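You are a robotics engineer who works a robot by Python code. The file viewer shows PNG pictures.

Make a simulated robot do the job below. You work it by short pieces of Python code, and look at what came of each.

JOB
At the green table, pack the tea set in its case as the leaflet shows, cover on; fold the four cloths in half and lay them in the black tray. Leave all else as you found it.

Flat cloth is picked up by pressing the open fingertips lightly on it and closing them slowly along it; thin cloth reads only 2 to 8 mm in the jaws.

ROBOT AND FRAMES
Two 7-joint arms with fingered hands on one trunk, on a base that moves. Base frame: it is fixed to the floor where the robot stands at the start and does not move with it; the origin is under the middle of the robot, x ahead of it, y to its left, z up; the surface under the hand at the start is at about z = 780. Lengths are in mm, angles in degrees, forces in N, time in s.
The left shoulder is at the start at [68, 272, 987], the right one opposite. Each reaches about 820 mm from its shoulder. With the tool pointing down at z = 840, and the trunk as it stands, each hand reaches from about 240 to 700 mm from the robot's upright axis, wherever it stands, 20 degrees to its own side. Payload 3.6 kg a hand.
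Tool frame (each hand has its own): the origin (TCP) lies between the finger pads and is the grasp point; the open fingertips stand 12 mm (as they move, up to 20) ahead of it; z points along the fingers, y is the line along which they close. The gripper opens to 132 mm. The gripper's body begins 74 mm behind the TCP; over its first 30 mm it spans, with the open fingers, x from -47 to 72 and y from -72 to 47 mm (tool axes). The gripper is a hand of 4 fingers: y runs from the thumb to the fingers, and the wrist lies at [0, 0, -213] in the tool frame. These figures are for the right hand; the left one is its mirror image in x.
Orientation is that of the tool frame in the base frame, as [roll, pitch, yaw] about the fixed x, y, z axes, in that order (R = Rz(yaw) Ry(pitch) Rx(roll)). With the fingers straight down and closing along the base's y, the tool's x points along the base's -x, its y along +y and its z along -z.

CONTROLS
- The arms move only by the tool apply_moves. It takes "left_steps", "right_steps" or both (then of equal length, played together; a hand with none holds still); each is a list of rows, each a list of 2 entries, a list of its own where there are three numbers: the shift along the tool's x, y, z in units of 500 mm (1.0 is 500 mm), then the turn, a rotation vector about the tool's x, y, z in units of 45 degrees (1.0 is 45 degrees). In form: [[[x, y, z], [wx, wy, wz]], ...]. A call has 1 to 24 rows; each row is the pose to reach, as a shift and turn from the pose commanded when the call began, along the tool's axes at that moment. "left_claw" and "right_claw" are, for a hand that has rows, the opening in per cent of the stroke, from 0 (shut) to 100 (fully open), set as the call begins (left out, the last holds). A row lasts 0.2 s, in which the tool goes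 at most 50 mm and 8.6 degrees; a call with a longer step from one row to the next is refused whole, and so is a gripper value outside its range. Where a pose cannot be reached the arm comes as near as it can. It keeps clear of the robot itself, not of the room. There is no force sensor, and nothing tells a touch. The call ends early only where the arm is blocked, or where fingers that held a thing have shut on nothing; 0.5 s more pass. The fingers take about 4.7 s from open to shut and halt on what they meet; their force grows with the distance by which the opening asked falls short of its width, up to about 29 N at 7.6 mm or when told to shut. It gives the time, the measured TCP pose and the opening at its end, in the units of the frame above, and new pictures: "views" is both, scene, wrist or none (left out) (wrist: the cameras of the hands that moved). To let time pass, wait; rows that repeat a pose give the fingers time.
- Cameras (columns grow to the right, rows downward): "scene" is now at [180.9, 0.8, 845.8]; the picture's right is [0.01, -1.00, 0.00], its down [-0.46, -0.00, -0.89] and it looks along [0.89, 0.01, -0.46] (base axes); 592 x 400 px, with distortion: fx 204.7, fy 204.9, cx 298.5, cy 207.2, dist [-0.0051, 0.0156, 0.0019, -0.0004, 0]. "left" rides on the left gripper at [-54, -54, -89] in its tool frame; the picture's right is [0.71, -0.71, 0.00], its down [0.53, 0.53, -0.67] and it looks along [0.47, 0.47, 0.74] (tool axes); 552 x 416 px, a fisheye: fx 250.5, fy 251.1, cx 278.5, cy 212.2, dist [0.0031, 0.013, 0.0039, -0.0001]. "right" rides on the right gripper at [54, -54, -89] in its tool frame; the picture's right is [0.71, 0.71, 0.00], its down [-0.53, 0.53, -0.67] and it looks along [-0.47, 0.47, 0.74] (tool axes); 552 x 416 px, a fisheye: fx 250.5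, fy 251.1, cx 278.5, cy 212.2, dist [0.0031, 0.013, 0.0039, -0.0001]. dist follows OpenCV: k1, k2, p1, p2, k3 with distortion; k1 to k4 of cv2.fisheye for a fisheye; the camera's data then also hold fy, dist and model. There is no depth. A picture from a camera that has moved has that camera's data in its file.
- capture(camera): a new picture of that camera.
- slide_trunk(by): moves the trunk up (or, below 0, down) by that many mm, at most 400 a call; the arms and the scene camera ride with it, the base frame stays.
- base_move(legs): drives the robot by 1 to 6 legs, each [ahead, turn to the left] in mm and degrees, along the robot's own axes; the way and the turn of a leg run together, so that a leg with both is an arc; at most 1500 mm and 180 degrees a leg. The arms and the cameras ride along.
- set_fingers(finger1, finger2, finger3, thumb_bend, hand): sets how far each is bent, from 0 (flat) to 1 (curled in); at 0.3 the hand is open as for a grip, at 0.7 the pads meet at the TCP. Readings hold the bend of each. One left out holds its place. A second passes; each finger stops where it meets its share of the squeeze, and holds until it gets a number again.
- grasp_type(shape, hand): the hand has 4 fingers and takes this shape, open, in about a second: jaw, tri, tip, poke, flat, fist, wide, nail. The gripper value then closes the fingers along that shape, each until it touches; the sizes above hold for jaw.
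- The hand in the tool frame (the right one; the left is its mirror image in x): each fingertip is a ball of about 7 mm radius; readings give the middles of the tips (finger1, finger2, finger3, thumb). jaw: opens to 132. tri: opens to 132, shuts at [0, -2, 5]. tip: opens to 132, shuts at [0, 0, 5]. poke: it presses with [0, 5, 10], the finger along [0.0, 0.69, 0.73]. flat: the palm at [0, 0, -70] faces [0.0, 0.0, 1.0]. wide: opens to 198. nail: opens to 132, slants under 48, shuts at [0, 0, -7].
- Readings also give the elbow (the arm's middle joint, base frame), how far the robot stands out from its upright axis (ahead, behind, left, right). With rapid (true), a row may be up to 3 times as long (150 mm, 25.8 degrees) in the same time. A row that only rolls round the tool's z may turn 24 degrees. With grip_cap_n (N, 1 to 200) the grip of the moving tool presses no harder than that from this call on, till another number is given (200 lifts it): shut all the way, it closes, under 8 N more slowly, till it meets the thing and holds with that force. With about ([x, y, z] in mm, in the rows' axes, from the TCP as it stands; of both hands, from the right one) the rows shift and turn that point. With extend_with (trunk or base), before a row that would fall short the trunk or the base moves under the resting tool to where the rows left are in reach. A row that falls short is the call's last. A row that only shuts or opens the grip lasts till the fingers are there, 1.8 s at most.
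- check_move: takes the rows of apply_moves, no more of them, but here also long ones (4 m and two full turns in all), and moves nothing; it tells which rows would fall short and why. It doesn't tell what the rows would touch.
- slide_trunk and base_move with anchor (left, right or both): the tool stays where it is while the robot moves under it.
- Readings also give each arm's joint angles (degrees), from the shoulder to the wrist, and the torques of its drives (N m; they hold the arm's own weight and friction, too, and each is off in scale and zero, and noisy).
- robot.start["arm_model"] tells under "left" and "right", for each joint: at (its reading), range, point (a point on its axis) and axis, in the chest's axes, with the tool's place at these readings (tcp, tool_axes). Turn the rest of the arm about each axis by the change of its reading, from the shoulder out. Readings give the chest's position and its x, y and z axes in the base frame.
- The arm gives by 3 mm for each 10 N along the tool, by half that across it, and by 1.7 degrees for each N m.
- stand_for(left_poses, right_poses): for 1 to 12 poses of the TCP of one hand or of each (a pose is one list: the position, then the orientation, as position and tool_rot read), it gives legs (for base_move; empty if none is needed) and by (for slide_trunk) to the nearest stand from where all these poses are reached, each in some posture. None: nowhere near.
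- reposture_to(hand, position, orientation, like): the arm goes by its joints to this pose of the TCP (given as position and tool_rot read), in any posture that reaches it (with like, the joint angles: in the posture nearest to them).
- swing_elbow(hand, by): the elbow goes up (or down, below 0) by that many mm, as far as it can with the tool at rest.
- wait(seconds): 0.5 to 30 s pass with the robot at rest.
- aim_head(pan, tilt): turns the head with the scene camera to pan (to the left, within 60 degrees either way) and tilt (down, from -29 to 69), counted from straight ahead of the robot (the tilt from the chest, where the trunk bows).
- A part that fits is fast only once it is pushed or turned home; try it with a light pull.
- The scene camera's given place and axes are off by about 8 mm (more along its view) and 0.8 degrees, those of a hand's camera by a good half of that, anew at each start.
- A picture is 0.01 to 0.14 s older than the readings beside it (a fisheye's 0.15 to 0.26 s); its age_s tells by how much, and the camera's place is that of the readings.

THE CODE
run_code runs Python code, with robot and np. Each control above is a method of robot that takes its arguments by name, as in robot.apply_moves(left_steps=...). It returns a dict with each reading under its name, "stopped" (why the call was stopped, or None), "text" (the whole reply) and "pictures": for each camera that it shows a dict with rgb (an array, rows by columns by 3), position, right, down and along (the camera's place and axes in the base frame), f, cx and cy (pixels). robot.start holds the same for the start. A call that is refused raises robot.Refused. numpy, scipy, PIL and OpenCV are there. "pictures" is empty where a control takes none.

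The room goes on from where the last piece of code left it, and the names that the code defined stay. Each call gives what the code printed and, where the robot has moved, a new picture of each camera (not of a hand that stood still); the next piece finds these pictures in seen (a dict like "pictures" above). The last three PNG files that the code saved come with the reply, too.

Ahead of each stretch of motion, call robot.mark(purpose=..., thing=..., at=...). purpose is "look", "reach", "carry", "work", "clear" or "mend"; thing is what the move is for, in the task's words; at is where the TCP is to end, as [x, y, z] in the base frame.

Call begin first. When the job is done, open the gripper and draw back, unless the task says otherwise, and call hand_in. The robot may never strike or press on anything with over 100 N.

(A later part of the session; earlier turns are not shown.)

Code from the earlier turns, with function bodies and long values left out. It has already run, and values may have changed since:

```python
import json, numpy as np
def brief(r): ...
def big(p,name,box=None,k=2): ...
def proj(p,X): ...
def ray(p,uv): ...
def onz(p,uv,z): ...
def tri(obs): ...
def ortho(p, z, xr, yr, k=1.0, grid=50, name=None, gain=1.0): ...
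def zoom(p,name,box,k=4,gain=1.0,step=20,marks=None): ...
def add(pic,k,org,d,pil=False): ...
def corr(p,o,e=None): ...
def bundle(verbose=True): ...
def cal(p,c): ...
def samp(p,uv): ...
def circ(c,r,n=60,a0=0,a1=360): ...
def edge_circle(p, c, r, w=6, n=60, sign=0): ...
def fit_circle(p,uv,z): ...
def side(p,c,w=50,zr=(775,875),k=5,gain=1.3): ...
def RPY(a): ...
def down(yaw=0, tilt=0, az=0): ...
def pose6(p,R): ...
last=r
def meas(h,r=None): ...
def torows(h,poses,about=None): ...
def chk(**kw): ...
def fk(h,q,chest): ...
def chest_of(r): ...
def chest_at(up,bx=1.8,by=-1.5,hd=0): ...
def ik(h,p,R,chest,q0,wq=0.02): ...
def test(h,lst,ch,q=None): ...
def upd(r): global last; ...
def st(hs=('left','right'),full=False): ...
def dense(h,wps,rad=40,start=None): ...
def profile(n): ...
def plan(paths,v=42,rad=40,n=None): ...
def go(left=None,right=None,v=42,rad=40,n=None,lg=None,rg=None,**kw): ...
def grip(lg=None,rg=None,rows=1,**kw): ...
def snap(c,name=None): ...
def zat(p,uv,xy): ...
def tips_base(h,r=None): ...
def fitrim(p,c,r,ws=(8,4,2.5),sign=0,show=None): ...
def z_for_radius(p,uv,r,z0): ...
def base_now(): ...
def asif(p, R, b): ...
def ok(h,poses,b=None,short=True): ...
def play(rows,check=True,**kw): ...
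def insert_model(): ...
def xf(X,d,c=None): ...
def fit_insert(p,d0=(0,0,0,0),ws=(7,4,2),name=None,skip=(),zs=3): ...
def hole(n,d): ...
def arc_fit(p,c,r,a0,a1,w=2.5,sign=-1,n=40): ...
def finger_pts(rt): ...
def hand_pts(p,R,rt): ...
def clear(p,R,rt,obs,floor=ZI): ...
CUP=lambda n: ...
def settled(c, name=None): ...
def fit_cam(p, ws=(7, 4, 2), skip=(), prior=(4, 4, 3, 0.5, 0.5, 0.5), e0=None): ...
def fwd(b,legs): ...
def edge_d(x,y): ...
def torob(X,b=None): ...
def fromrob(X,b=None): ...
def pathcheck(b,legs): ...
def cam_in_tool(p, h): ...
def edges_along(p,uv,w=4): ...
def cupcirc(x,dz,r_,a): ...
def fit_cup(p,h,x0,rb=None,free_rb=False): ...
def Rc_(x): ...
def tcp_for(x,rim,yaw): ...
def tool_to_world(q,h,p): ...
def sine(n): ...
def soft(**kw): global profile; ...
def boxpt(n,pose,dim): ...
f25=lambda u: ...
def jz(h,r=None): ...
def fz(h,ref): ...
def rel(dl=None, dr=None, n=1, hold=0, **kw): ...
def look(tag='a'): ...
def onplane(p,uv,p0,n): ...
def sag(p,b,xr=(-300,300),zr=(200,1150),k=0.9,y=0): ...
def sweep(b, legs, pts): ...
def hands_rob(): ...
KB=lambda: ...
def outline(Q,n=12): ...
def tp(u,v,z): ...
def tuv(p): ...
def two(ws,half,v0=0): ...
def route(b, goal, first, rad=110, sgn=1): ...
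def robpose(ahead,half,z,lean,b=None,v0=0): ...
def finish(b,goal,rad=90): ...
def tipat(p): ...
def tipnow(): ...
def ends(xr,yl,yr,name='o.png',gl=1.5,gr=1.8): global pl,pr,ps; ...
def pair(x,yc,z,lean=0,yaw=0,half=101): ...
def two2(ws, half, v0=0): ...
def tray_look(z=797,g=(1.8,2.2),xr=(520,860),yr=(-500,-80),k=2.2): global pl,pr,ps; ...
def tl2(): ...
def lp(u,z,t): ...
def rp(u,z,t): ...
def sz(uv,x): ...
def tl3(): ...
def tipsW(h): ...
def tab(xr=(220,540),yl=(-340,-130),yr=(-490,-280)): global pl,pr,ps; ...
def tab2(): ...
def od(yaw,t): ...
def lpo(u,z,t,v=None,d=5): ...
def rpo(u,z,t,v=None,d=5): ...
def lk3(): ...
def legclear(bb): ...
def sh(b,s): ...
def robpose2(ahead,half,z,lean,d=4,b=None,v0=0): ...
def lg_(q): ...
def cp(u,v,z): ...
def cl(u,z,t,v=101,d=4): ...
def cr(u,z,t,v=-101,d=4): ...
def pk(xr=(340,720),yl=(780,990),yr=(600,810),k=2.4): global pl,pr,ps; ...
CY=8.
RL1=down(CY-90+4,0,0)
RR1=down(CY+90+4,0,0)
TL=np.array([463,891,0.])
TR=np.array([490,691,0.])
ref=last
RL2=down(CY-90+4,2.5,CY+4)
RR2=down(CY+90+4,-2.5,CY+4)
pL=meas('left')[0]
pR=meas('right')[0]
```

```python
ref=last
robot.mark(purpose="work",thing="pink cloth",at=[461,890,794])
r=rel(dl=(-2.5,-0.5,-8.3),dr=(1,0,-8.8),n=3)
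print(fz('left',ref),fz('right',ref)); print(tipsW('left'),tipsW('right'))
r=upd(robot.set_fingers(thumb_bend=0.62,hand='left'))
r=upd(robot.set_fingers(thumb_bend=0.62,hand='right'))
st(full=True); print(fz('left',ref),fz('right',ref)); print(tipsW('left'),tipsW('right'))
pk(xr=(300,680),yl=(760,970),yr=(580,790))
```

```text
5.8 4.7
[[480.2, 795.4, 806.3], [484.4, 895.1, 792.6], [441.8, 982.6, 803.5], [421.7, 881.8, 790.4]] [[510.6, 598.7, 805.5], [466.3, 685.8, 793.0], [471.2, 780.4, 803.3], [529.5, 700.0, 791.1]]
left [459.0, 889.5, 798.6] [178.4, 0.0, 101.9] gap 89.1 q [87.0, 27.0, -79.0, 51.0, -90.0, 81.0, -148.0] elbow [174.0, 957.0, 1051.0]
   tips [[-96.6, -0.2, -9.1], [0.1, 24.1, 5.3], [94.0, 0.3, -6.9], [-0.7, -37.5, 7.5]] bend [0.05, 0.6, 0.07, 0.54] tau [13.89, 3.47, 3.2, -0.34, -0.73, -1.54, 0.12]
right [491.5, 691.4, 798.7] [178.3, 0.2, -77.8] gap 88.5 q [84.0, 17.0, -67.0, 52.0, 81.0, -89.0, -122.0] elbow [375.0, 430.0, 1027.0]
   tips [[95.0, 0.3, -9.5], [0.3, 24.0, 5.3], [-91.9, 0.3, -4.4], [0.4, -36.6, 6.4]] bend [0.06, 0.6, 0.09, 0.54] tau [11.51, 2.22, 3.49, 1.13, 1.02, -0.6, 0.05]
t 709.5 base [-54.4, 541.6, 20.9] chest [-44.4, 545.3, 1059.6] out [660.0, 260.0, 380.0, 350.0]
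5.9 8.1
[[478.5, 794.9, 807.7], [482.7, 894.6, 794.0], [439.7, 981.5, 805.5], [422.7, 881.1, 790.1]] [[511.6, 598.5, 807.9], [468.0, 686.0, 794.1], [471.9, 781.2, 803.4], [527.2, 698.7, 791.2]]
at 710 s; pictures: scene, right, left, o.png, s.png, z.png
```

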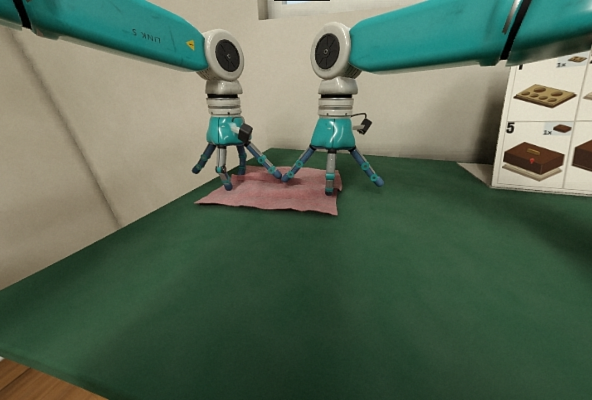

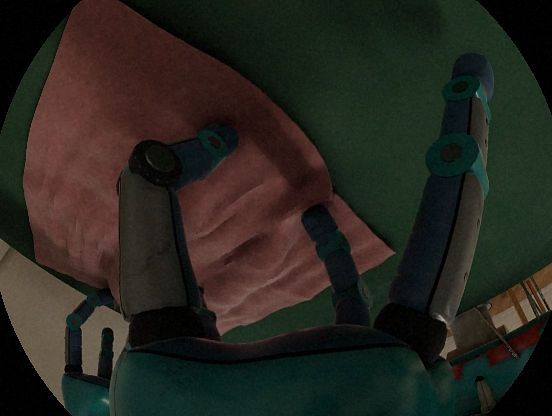

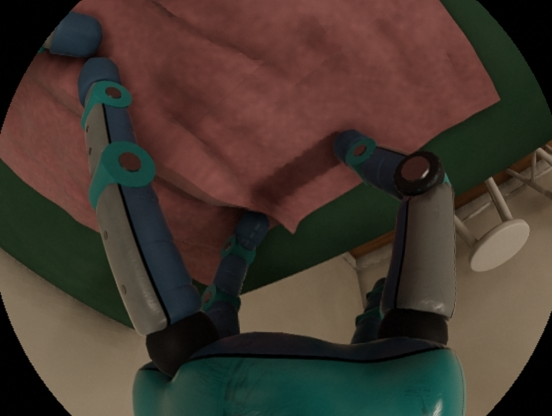

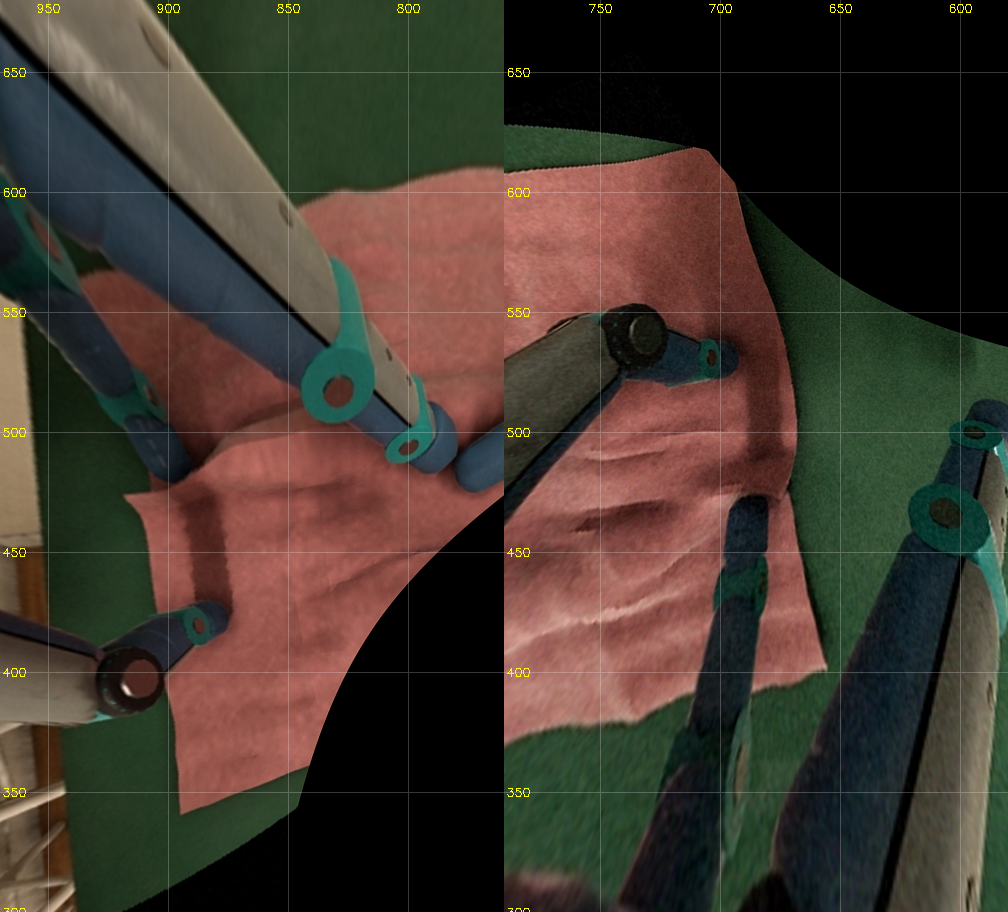

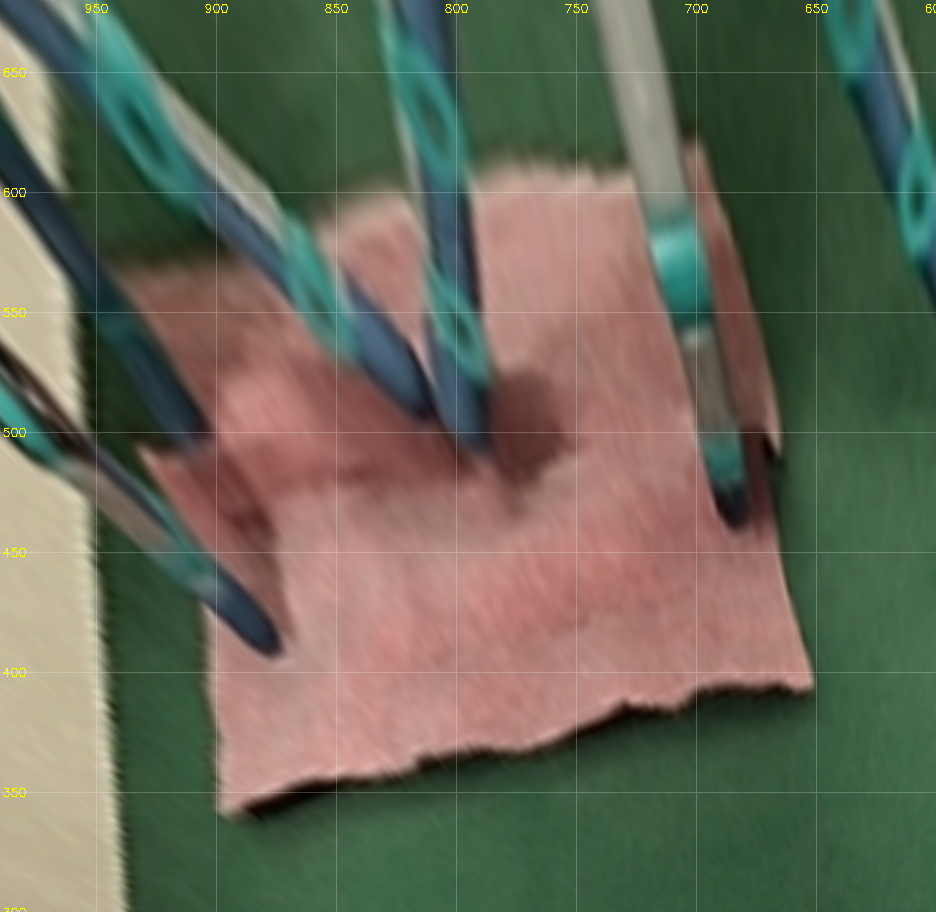

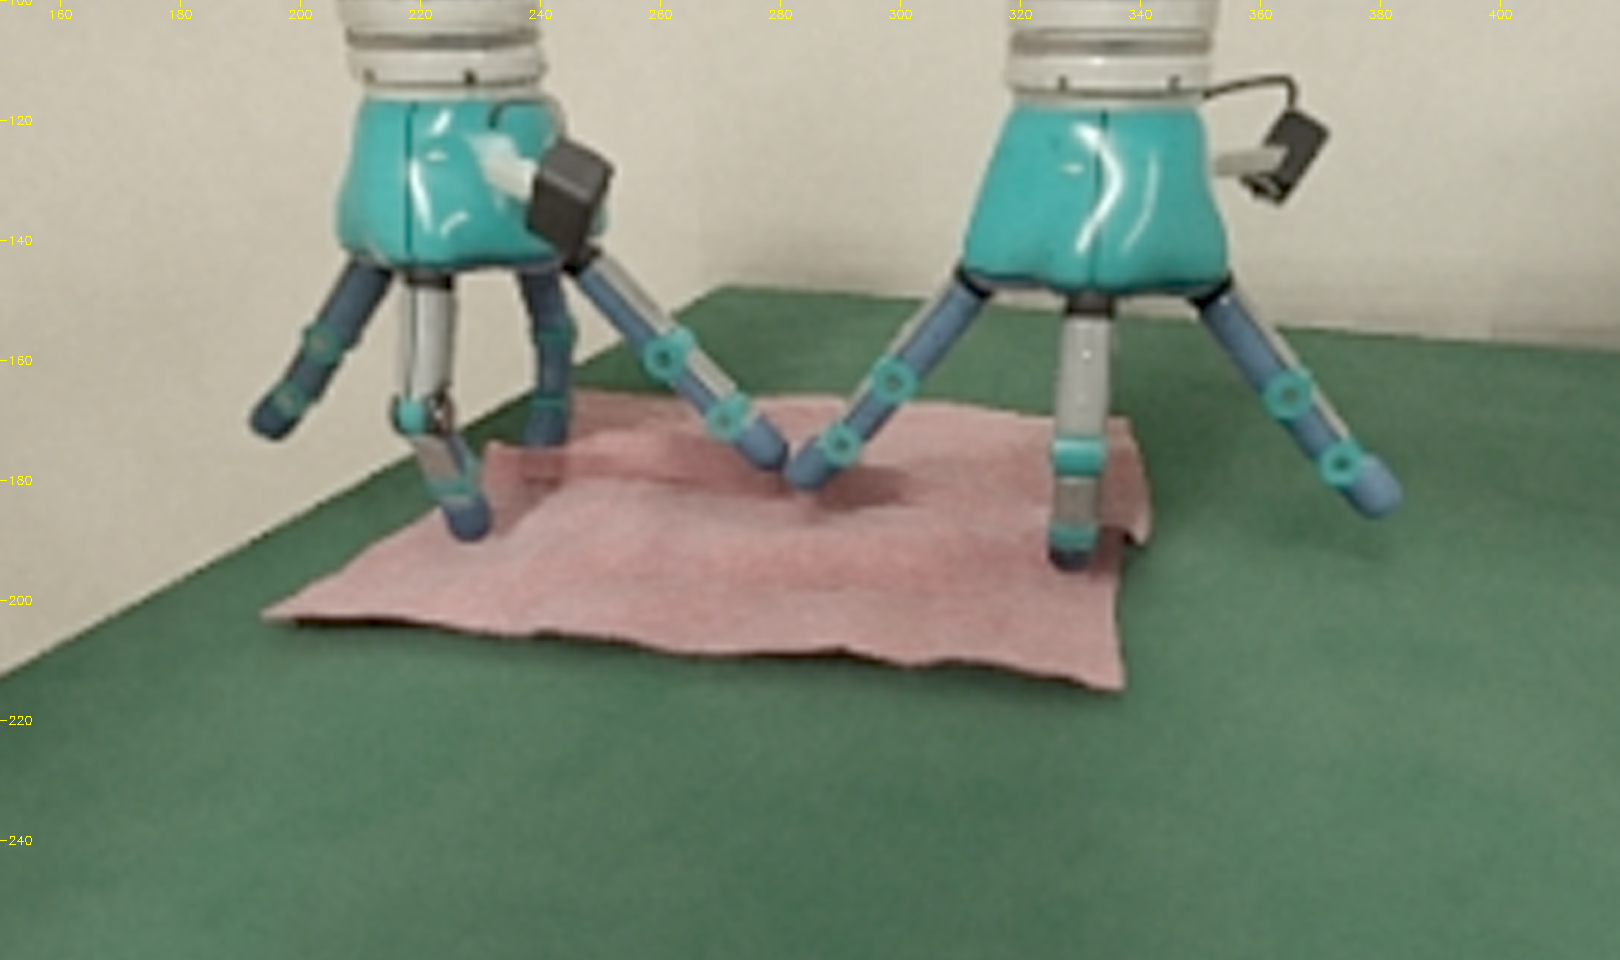

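```python
r=rel(dl=(0,0,1.8),dr=(0,0,1.8),n=3,hold=2)
st(full=True); print(fz('left',ref),fz('right',ref)); print(tipsW('left'),tipsW('right'))
pk(xr=(300,680),yl=(760,970),yr=(580,790))
```

```text
left [459.3, 889.4, 798.7] [178.1, 0.0, 101.9] gap 88.1 q [87.0, 28.0, -79.0, 52.0, -90.0, 81.0, -148.0] elbow [174.0, 959.0, 1052.0]
   tips [[-96.6, -0.2, -9.1], [0.1, 24.1, 5.3], [94.6, -0.2, -9.1], [-0.4, -34.2, 8.0]] bend [0.05, 0.6, 0.06, 0.56] tau [15.12, 4.56, 3.44, -0.23, -0.54, -0.92, 0.09]
right [491.4, 690.9, 798.1] [177.9, 0.1, -77.8] gap 84.2 q [84.0, 17.0, -67.0, 51.0, 81.0, -89.0, -122.0] elbow [375.0, 431.0, 1027.0]
   tips [[95.0, 0.3, -9.5], [0.3, 24.0, 5.3], [-92.1, -0.4, -6.0], [0.0, -21.6, 5.1]] bend [0.06, 0.6, 0.09, 0.62] tau [13.84, 2.7, 4.27, 0.92, 0.56, -0.31, 0.01]
t 711.1 base [-54.4, 541.6, 20.9] chest [-43.8, 545.5, 1059.5] out [660.0, 260.0, 380.0, 350.0]
3.6 3.8
[[478.7, 794.8, 807.8], [483.0, 894.5, 794.2], [439.3, 981.9, 807.8], [426.2, 882.0, 789.6]] [[511.5, 598.0, 807.4], [467.8, 685.5, 793.7], [472.5, 781.0, 804.2], [512.3, 695.4, 792.2]]
at 711 s; pictures: scene, right, o.png, s.png, z.png
```

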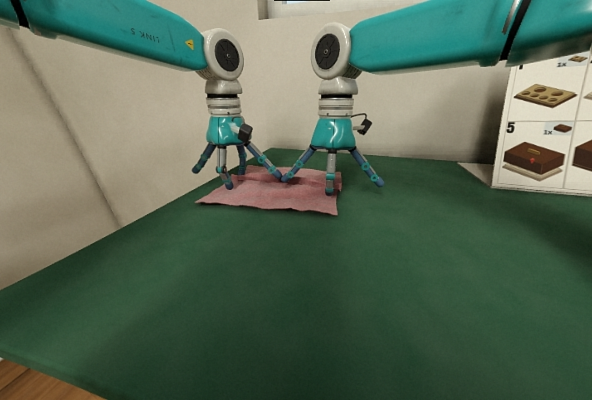

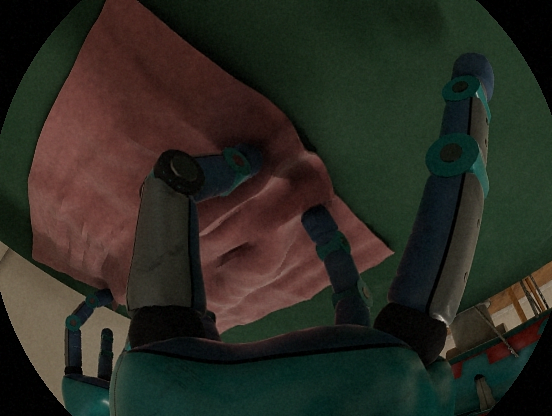

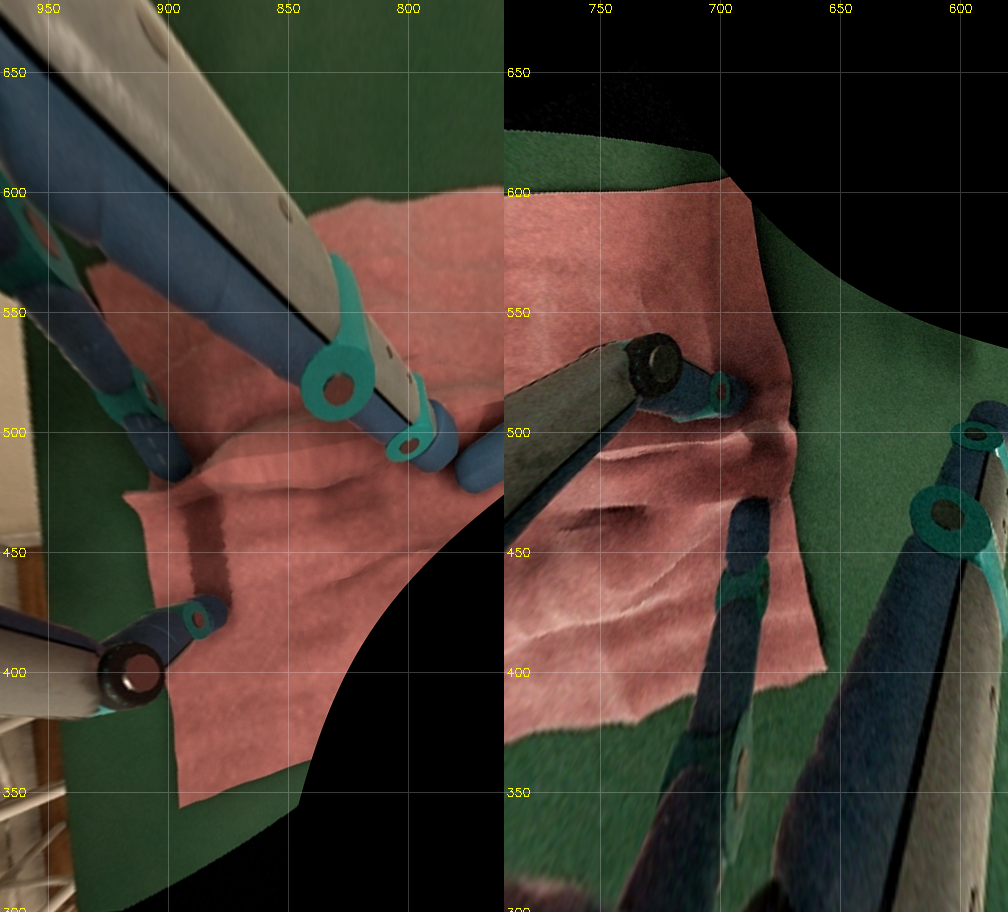

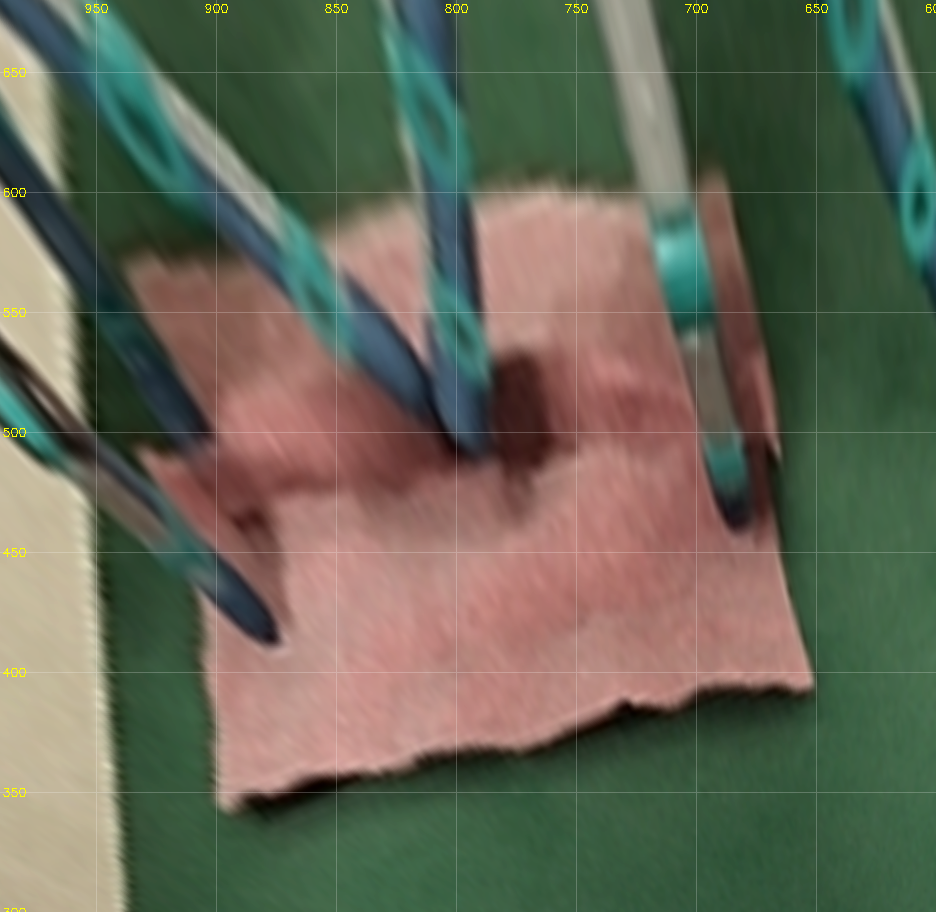

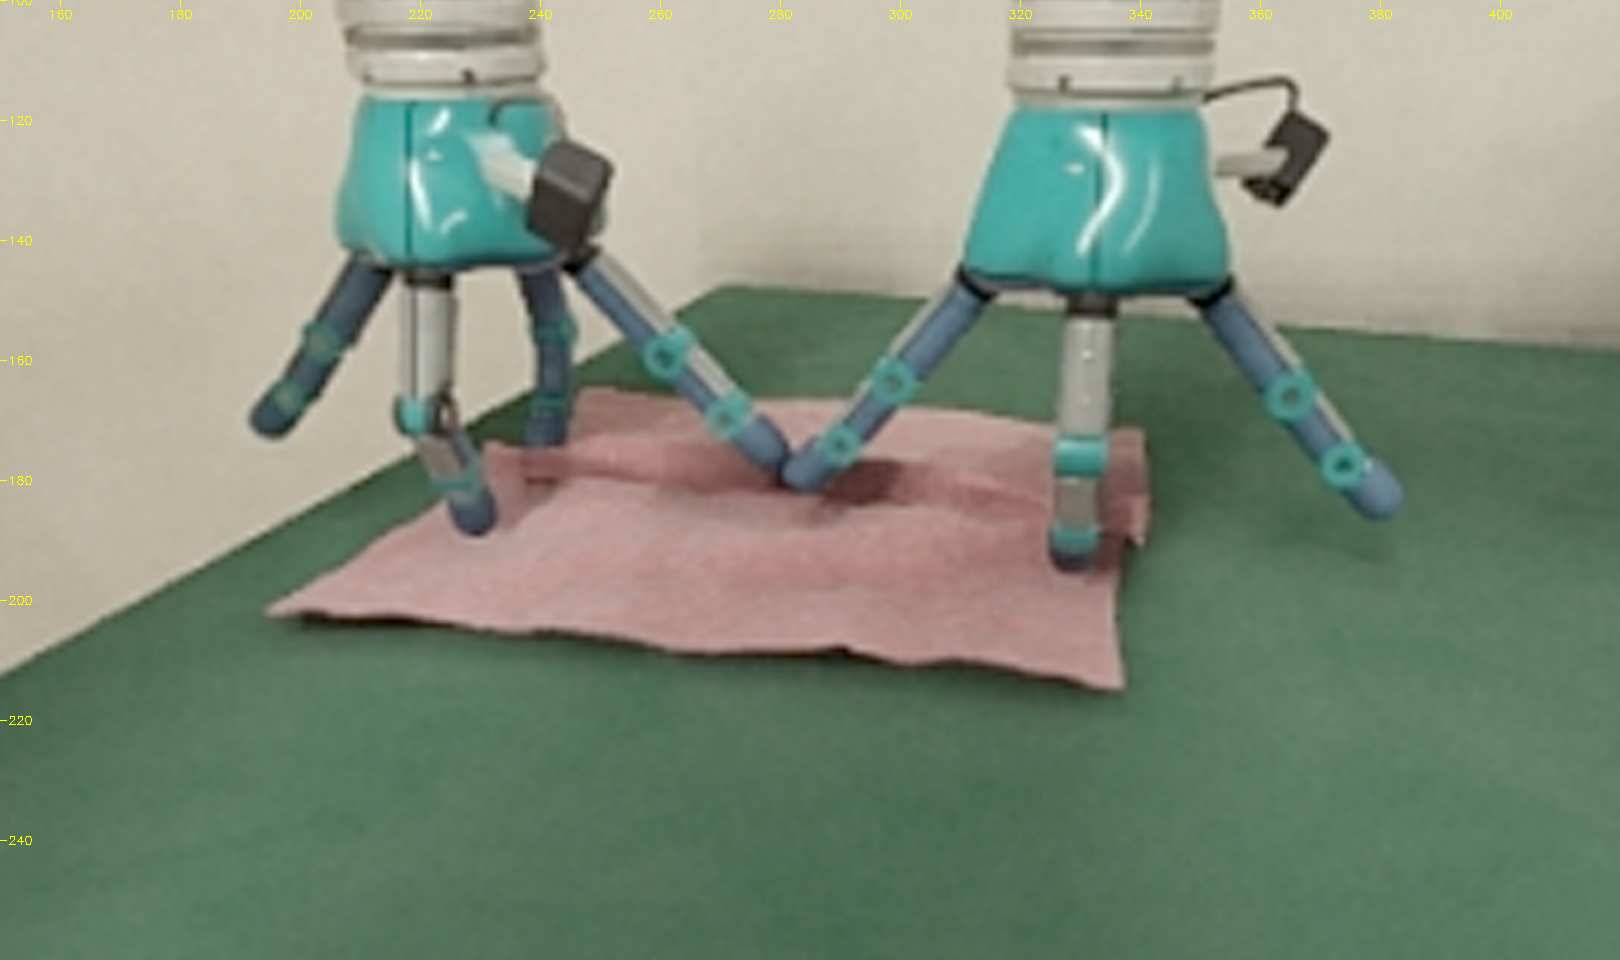

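```python
r=rel(dl=(0,0,1.3),n=2,hold=2)
st(['left'],full=True); print(fz('left',ref)); print(tipsW('left'))
pk(xr=(300,680),yl=(760,970),yr=(580,790))
```

```text
left [460.8, 889.8, 797.3] [177.7, 0.0, 102.0] gap 84.4 q [87.0, 28.0, -79.0, 52.0, -90.0, 80.0, -148.0] elbow [174.0, 959.0, 1051.0]
   tips [[-96.6, -0.2, -9.1], [0.1, 24.1, 5.3], [94.6, -0.2, -9.1], [0.2, -22.1, 5.0]] bend [0.05, 0.6, 0.06, 0.61] tau [16.63, 4.82, 4.09, -0.21, -0.19, -0.38, 0.07]
t 712.6 base [-54.4, 541.6, 20.9] chest [-43.3, 545.7, 1059.5] out [670.0, 260.0, 380.0, 350.0]
0.9
[[480.3, 795.2, 806.4], [484.5, 894.9, 793.0], [440.6, 982.2, 806.4], [439.4, 885.4, 791.4]]
at 713 s; pictures: scene, left, o.png, s.png, z.png
```

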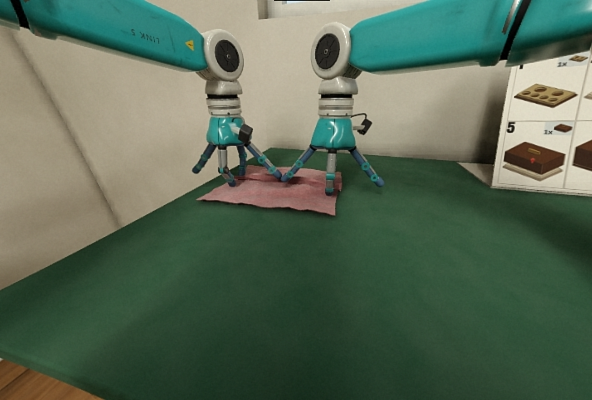

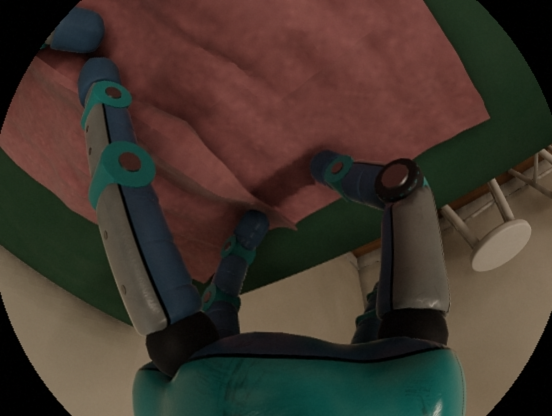

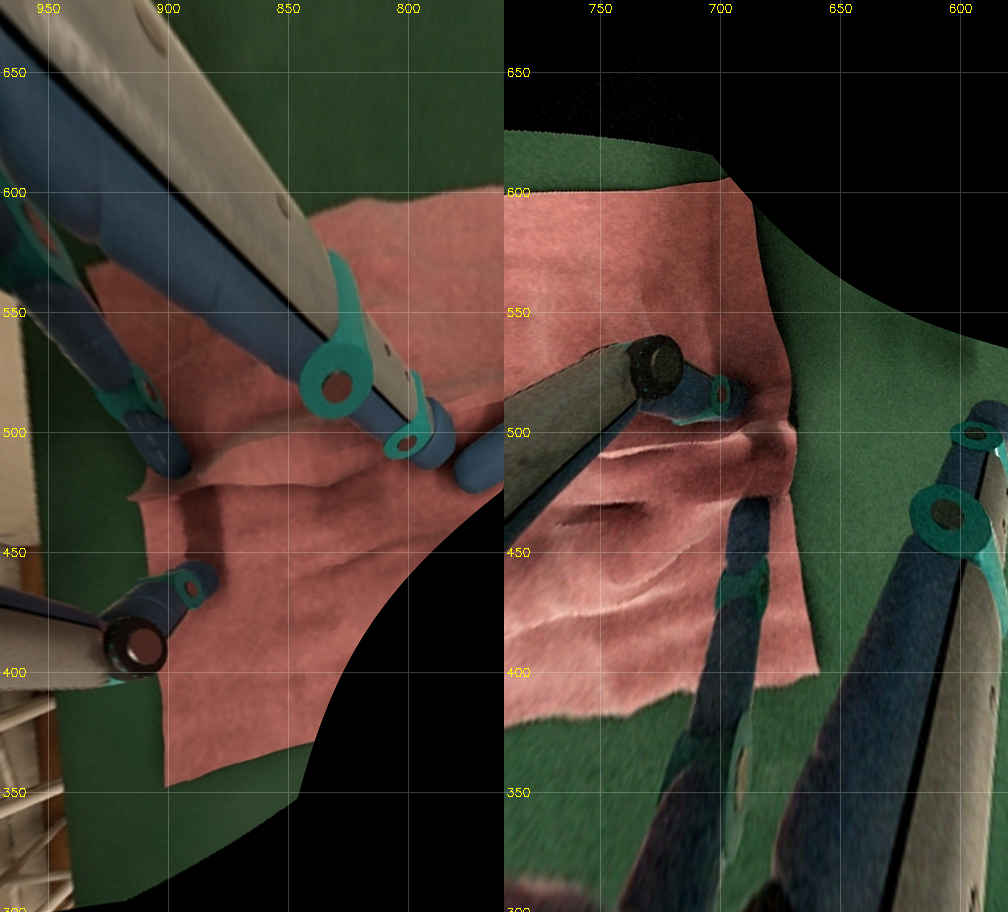

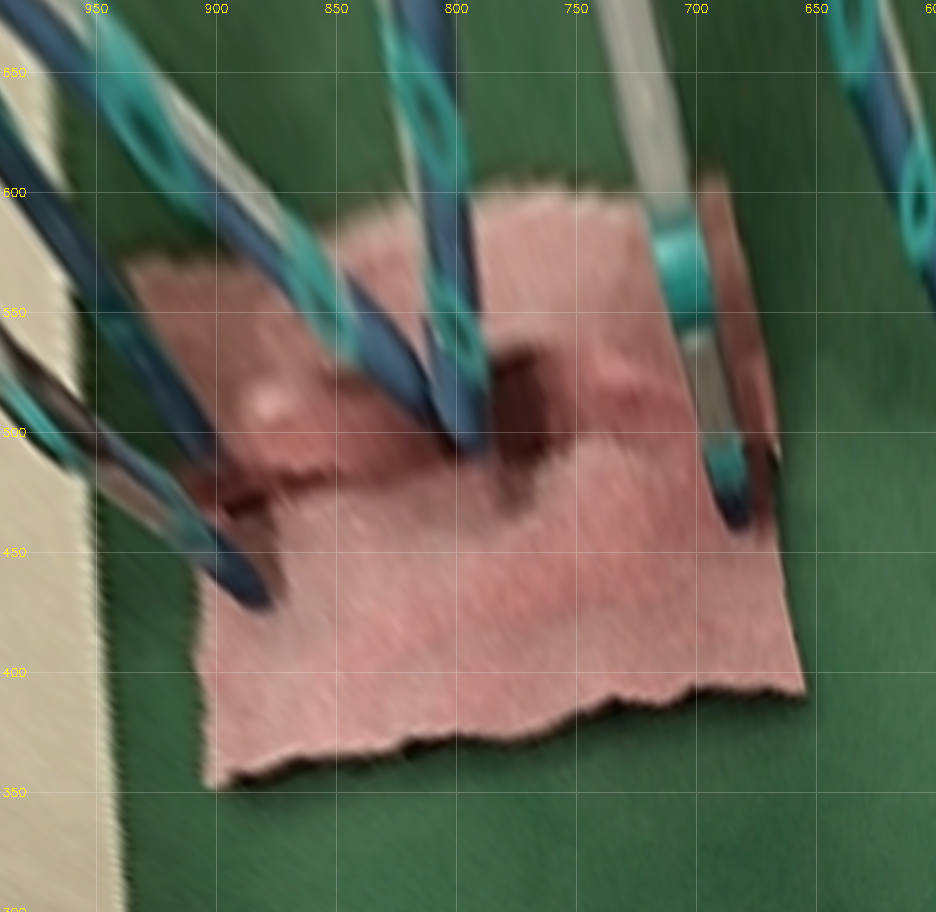

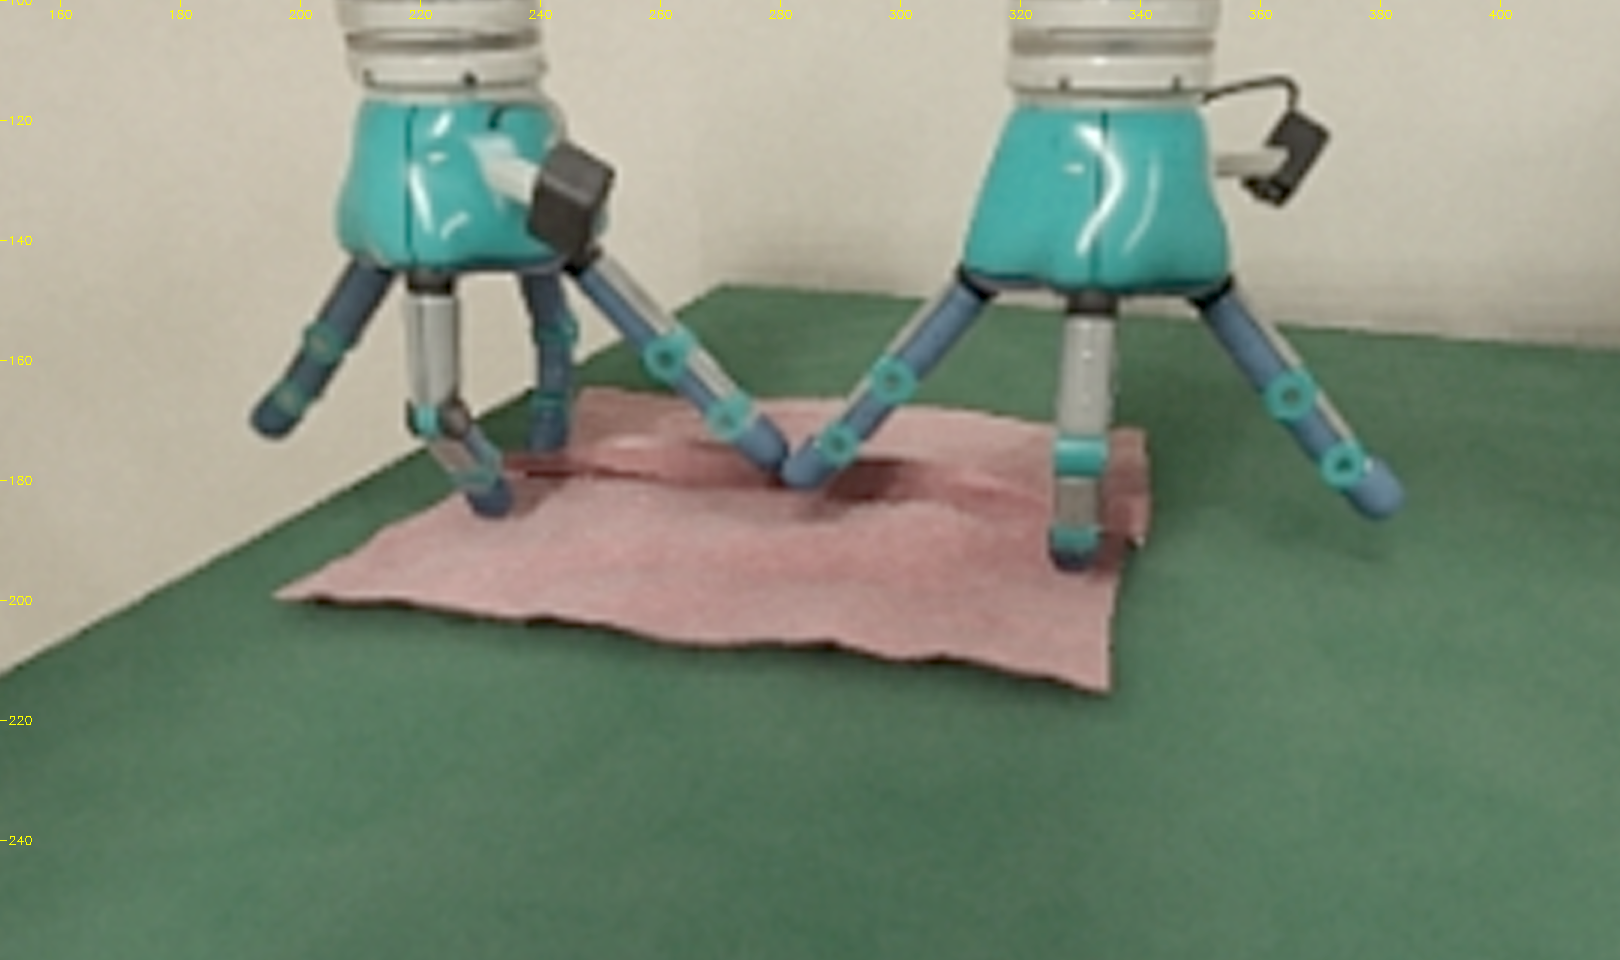

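```python
r=rel(dl=(0,0,-2.3),dr=(0,0,-1.5),n=1)
print(fz('left',ref),fz('right',ref))
r=upd(robot.set_fingers(thumb_bend=0.71,hand='left'))
r=upd(robot.set_fingers(thumb_bend=0.71,hand='right'))
st(full=True); print(fz('left',ref),fz('right',ref)); print(tipsW('left'),tipsW('right'))
pk(xr=(300,680),yl=(760,970),yr=(580,790))
```

```text
3.1 5.4
left [460.1, 889.3, 797.1] [177.8, 0.1, 102.0] gap 82.5 q [87.0, 28.0, -79.0, 52.0, -90.0, 80.0, -148.0] elbow [174.0, 959.0, 1051.0]
   tips [[-96.6, -0.2, -9.1], [0.1, 24.1, 5.3], [94.6, -0.2, -9.1], [0.1, -8.7, 5.9]] bend [0.05, 0.6, 0.06, 0.69] tau [15.5, 4.05, 3.42, -0.61, -0.39, -0.44, 0.05]
right [493.1, 691.3, 799.9] [178.2, 0.2, -77.9] gap 83.5 q [84.0, 17.0, -67.0, 51.0, 81.0, -89.0, -122.0] elbow [376.0, 431.0, 1028.0]
   tips [[95.0, 0.3, -9.5], [0.3, 24.0, 5.3], [-92.8, 0.8, -6.0], [-0.6, -17.2, 7.8]] bend [0.06, 0.6, 0.08, 0.67] tau [10.5, 1.51, 2.99, 1.62, 1.31, -0.71, 0.05]
t 715.9 base [-54.3, 541.6, 20.9] chest [-43.7, 545.5, 1059.5] out [670.0, 260.0, 380.0, 350.0]
3.2 10.1
[[479.6, 794.7, 806.4], [483.8, 894.4, 792.7], [439.9, 981.7, 806.0], [451.8, 887.6, 790.9]] [[513.0, 598.4, 809.1], [469.5, 686.0, 795.4], [473.1, 781.9, 806.2], [509.5, 695.5, 791.6]]
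at 716 s; pictures: scene, o.png, s.png, z.png
```

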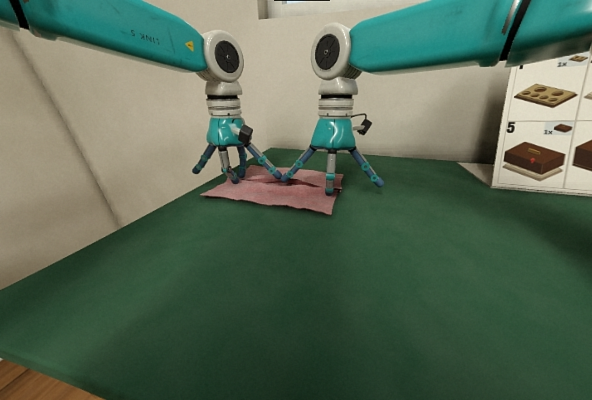

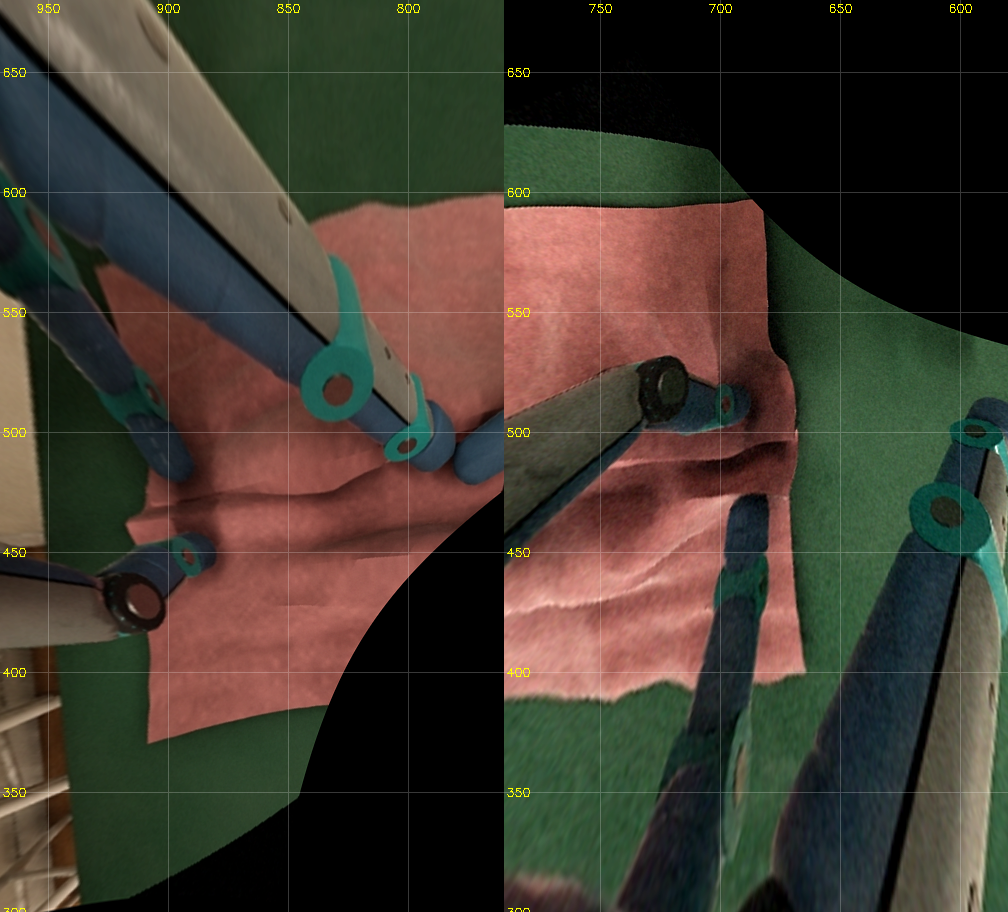

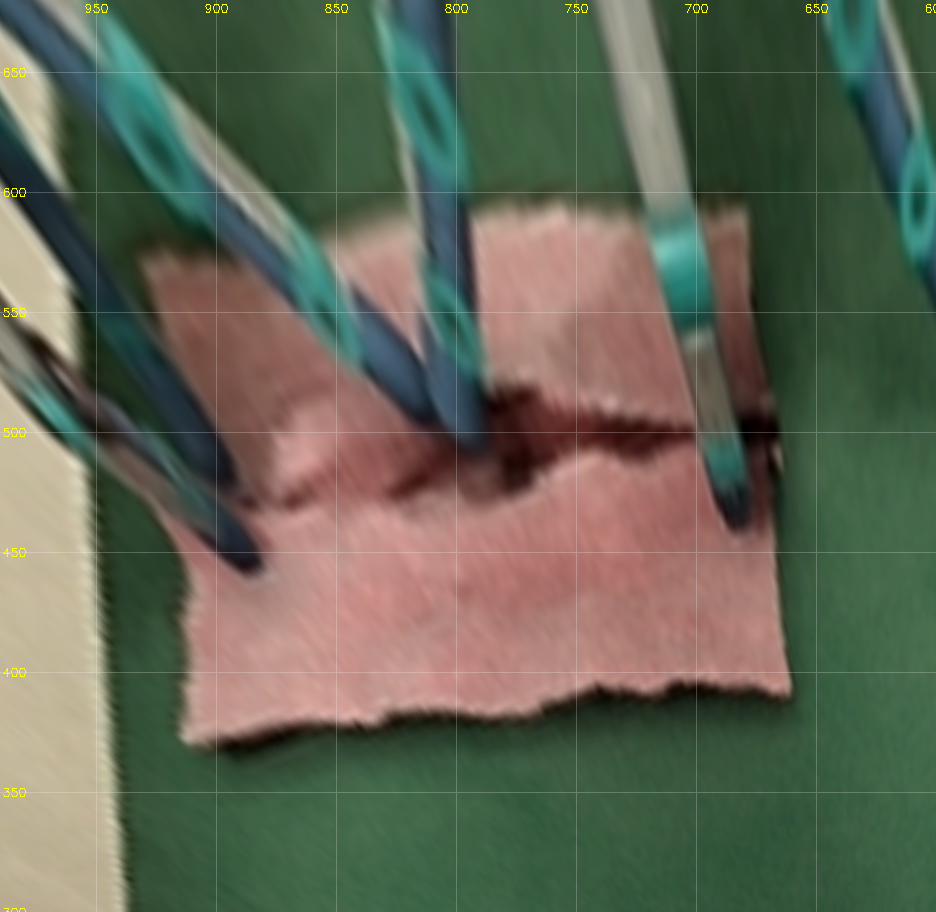

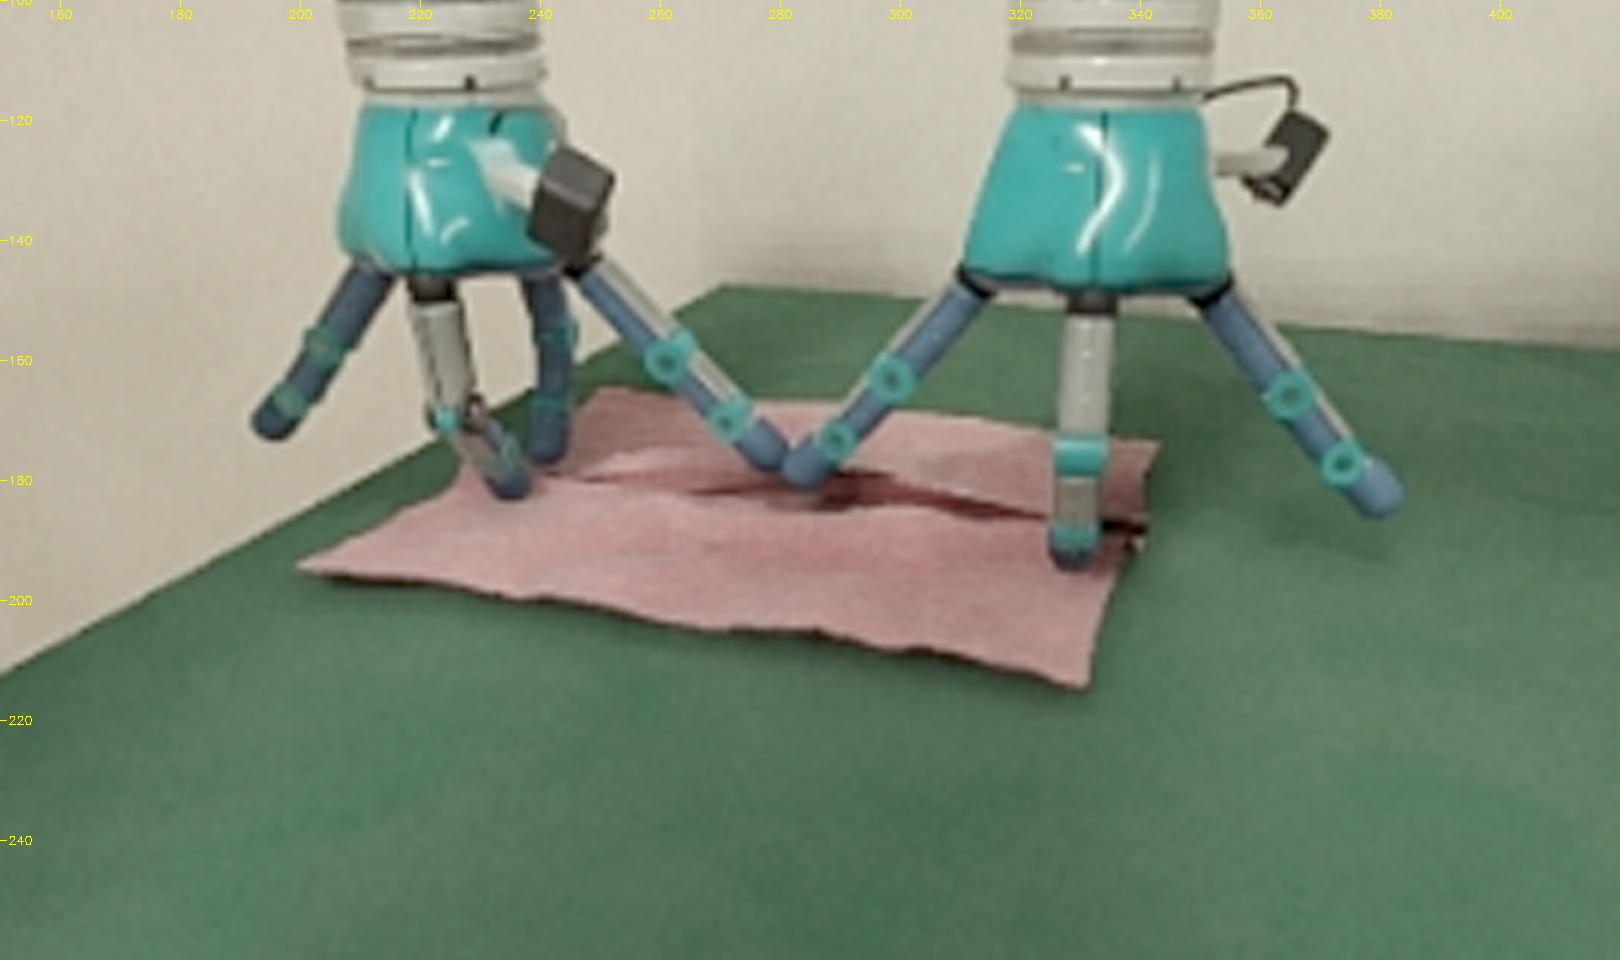

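```python
robot.mark(purpose="mend",thing="pink cloth",at=[470,890,795])
RL3=down(13-90,1.0,13); RR3=down(13+90,-1.0,13)
TL=np.array([470,890,0.]); TR=np.array([497,693,0.])
r=rel(dl=(0,0,16),dr=(0,0,16),n=1,left_claw=82/1.32,right_claw=82/1.32,grip_cap_n=30)
r=soft(left=[(TL+[0,0,814],RL3)],right=[(TR+[0,0,814],RR3)],v=6,hold=3)
st(full=True); print(tipsW('left'),tipsW('right'))
pk(xr=(300,680),yl=(760,970),yr=(580,790))
```

```text
left [469.8, 889.8, 814.0] [178.7, 0.2, 103.0] gap 82.1 q [89.0, 25.0, -78.0, 46.0, -89.0, 83.0, -150.0] elbow [181.0, 944.0, 1059.0]
   tips [[-96.6, -0.2, -9.1], [-0.1, 48.1, 6.1], [94.6, -0.2, -9.1], [0.3, -48.4, 4.8]] bend [0.05, 0.45, 0.06, 0.45] tau [17.51, 5.03, 4.03, 0.0, 0.05, 0.02, 0.08]
right [496.6, 693.1, 813.3] [179.1, 0.0, -77.1] gap 82.3 q [86.0, 18.0, -67.0, 52.0, 81.0, -90.0, -122.0] elbow [377.0, 431.0, 1035.0]
   tips [[95.0, 0.3, -9.5], [-0.1, 48.1, 5.0], [-91.5, 0.0, -6.1], [-0.6, -48.4, 5.2]] bend [0.06, 0.45, 0.09, 0.45] tau [15.41, 4.23, 4.98, 0.9, 0.05, 0.01, 0.03]
t 718.5 base [-54.4, 541.6, 20.9] chest [-43.1, 545.8, 1059.5] out [690.0, 260.0, 360.0, 350.0]
[[491.1, 795.6, 823.4], [516.8, 900.5, 809.0], [448.1, 981.9, 822.8], [422.7, 879.2, 808.1]] [[517.7, 600.5, 822.8], [449.6, 682.4, 809.1], [476.3, 782.3, 819.4], [543.6, 704.5, 807.3]]
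at 719 s; pictures: scene, right, left, o.png, s.png, z.png
```

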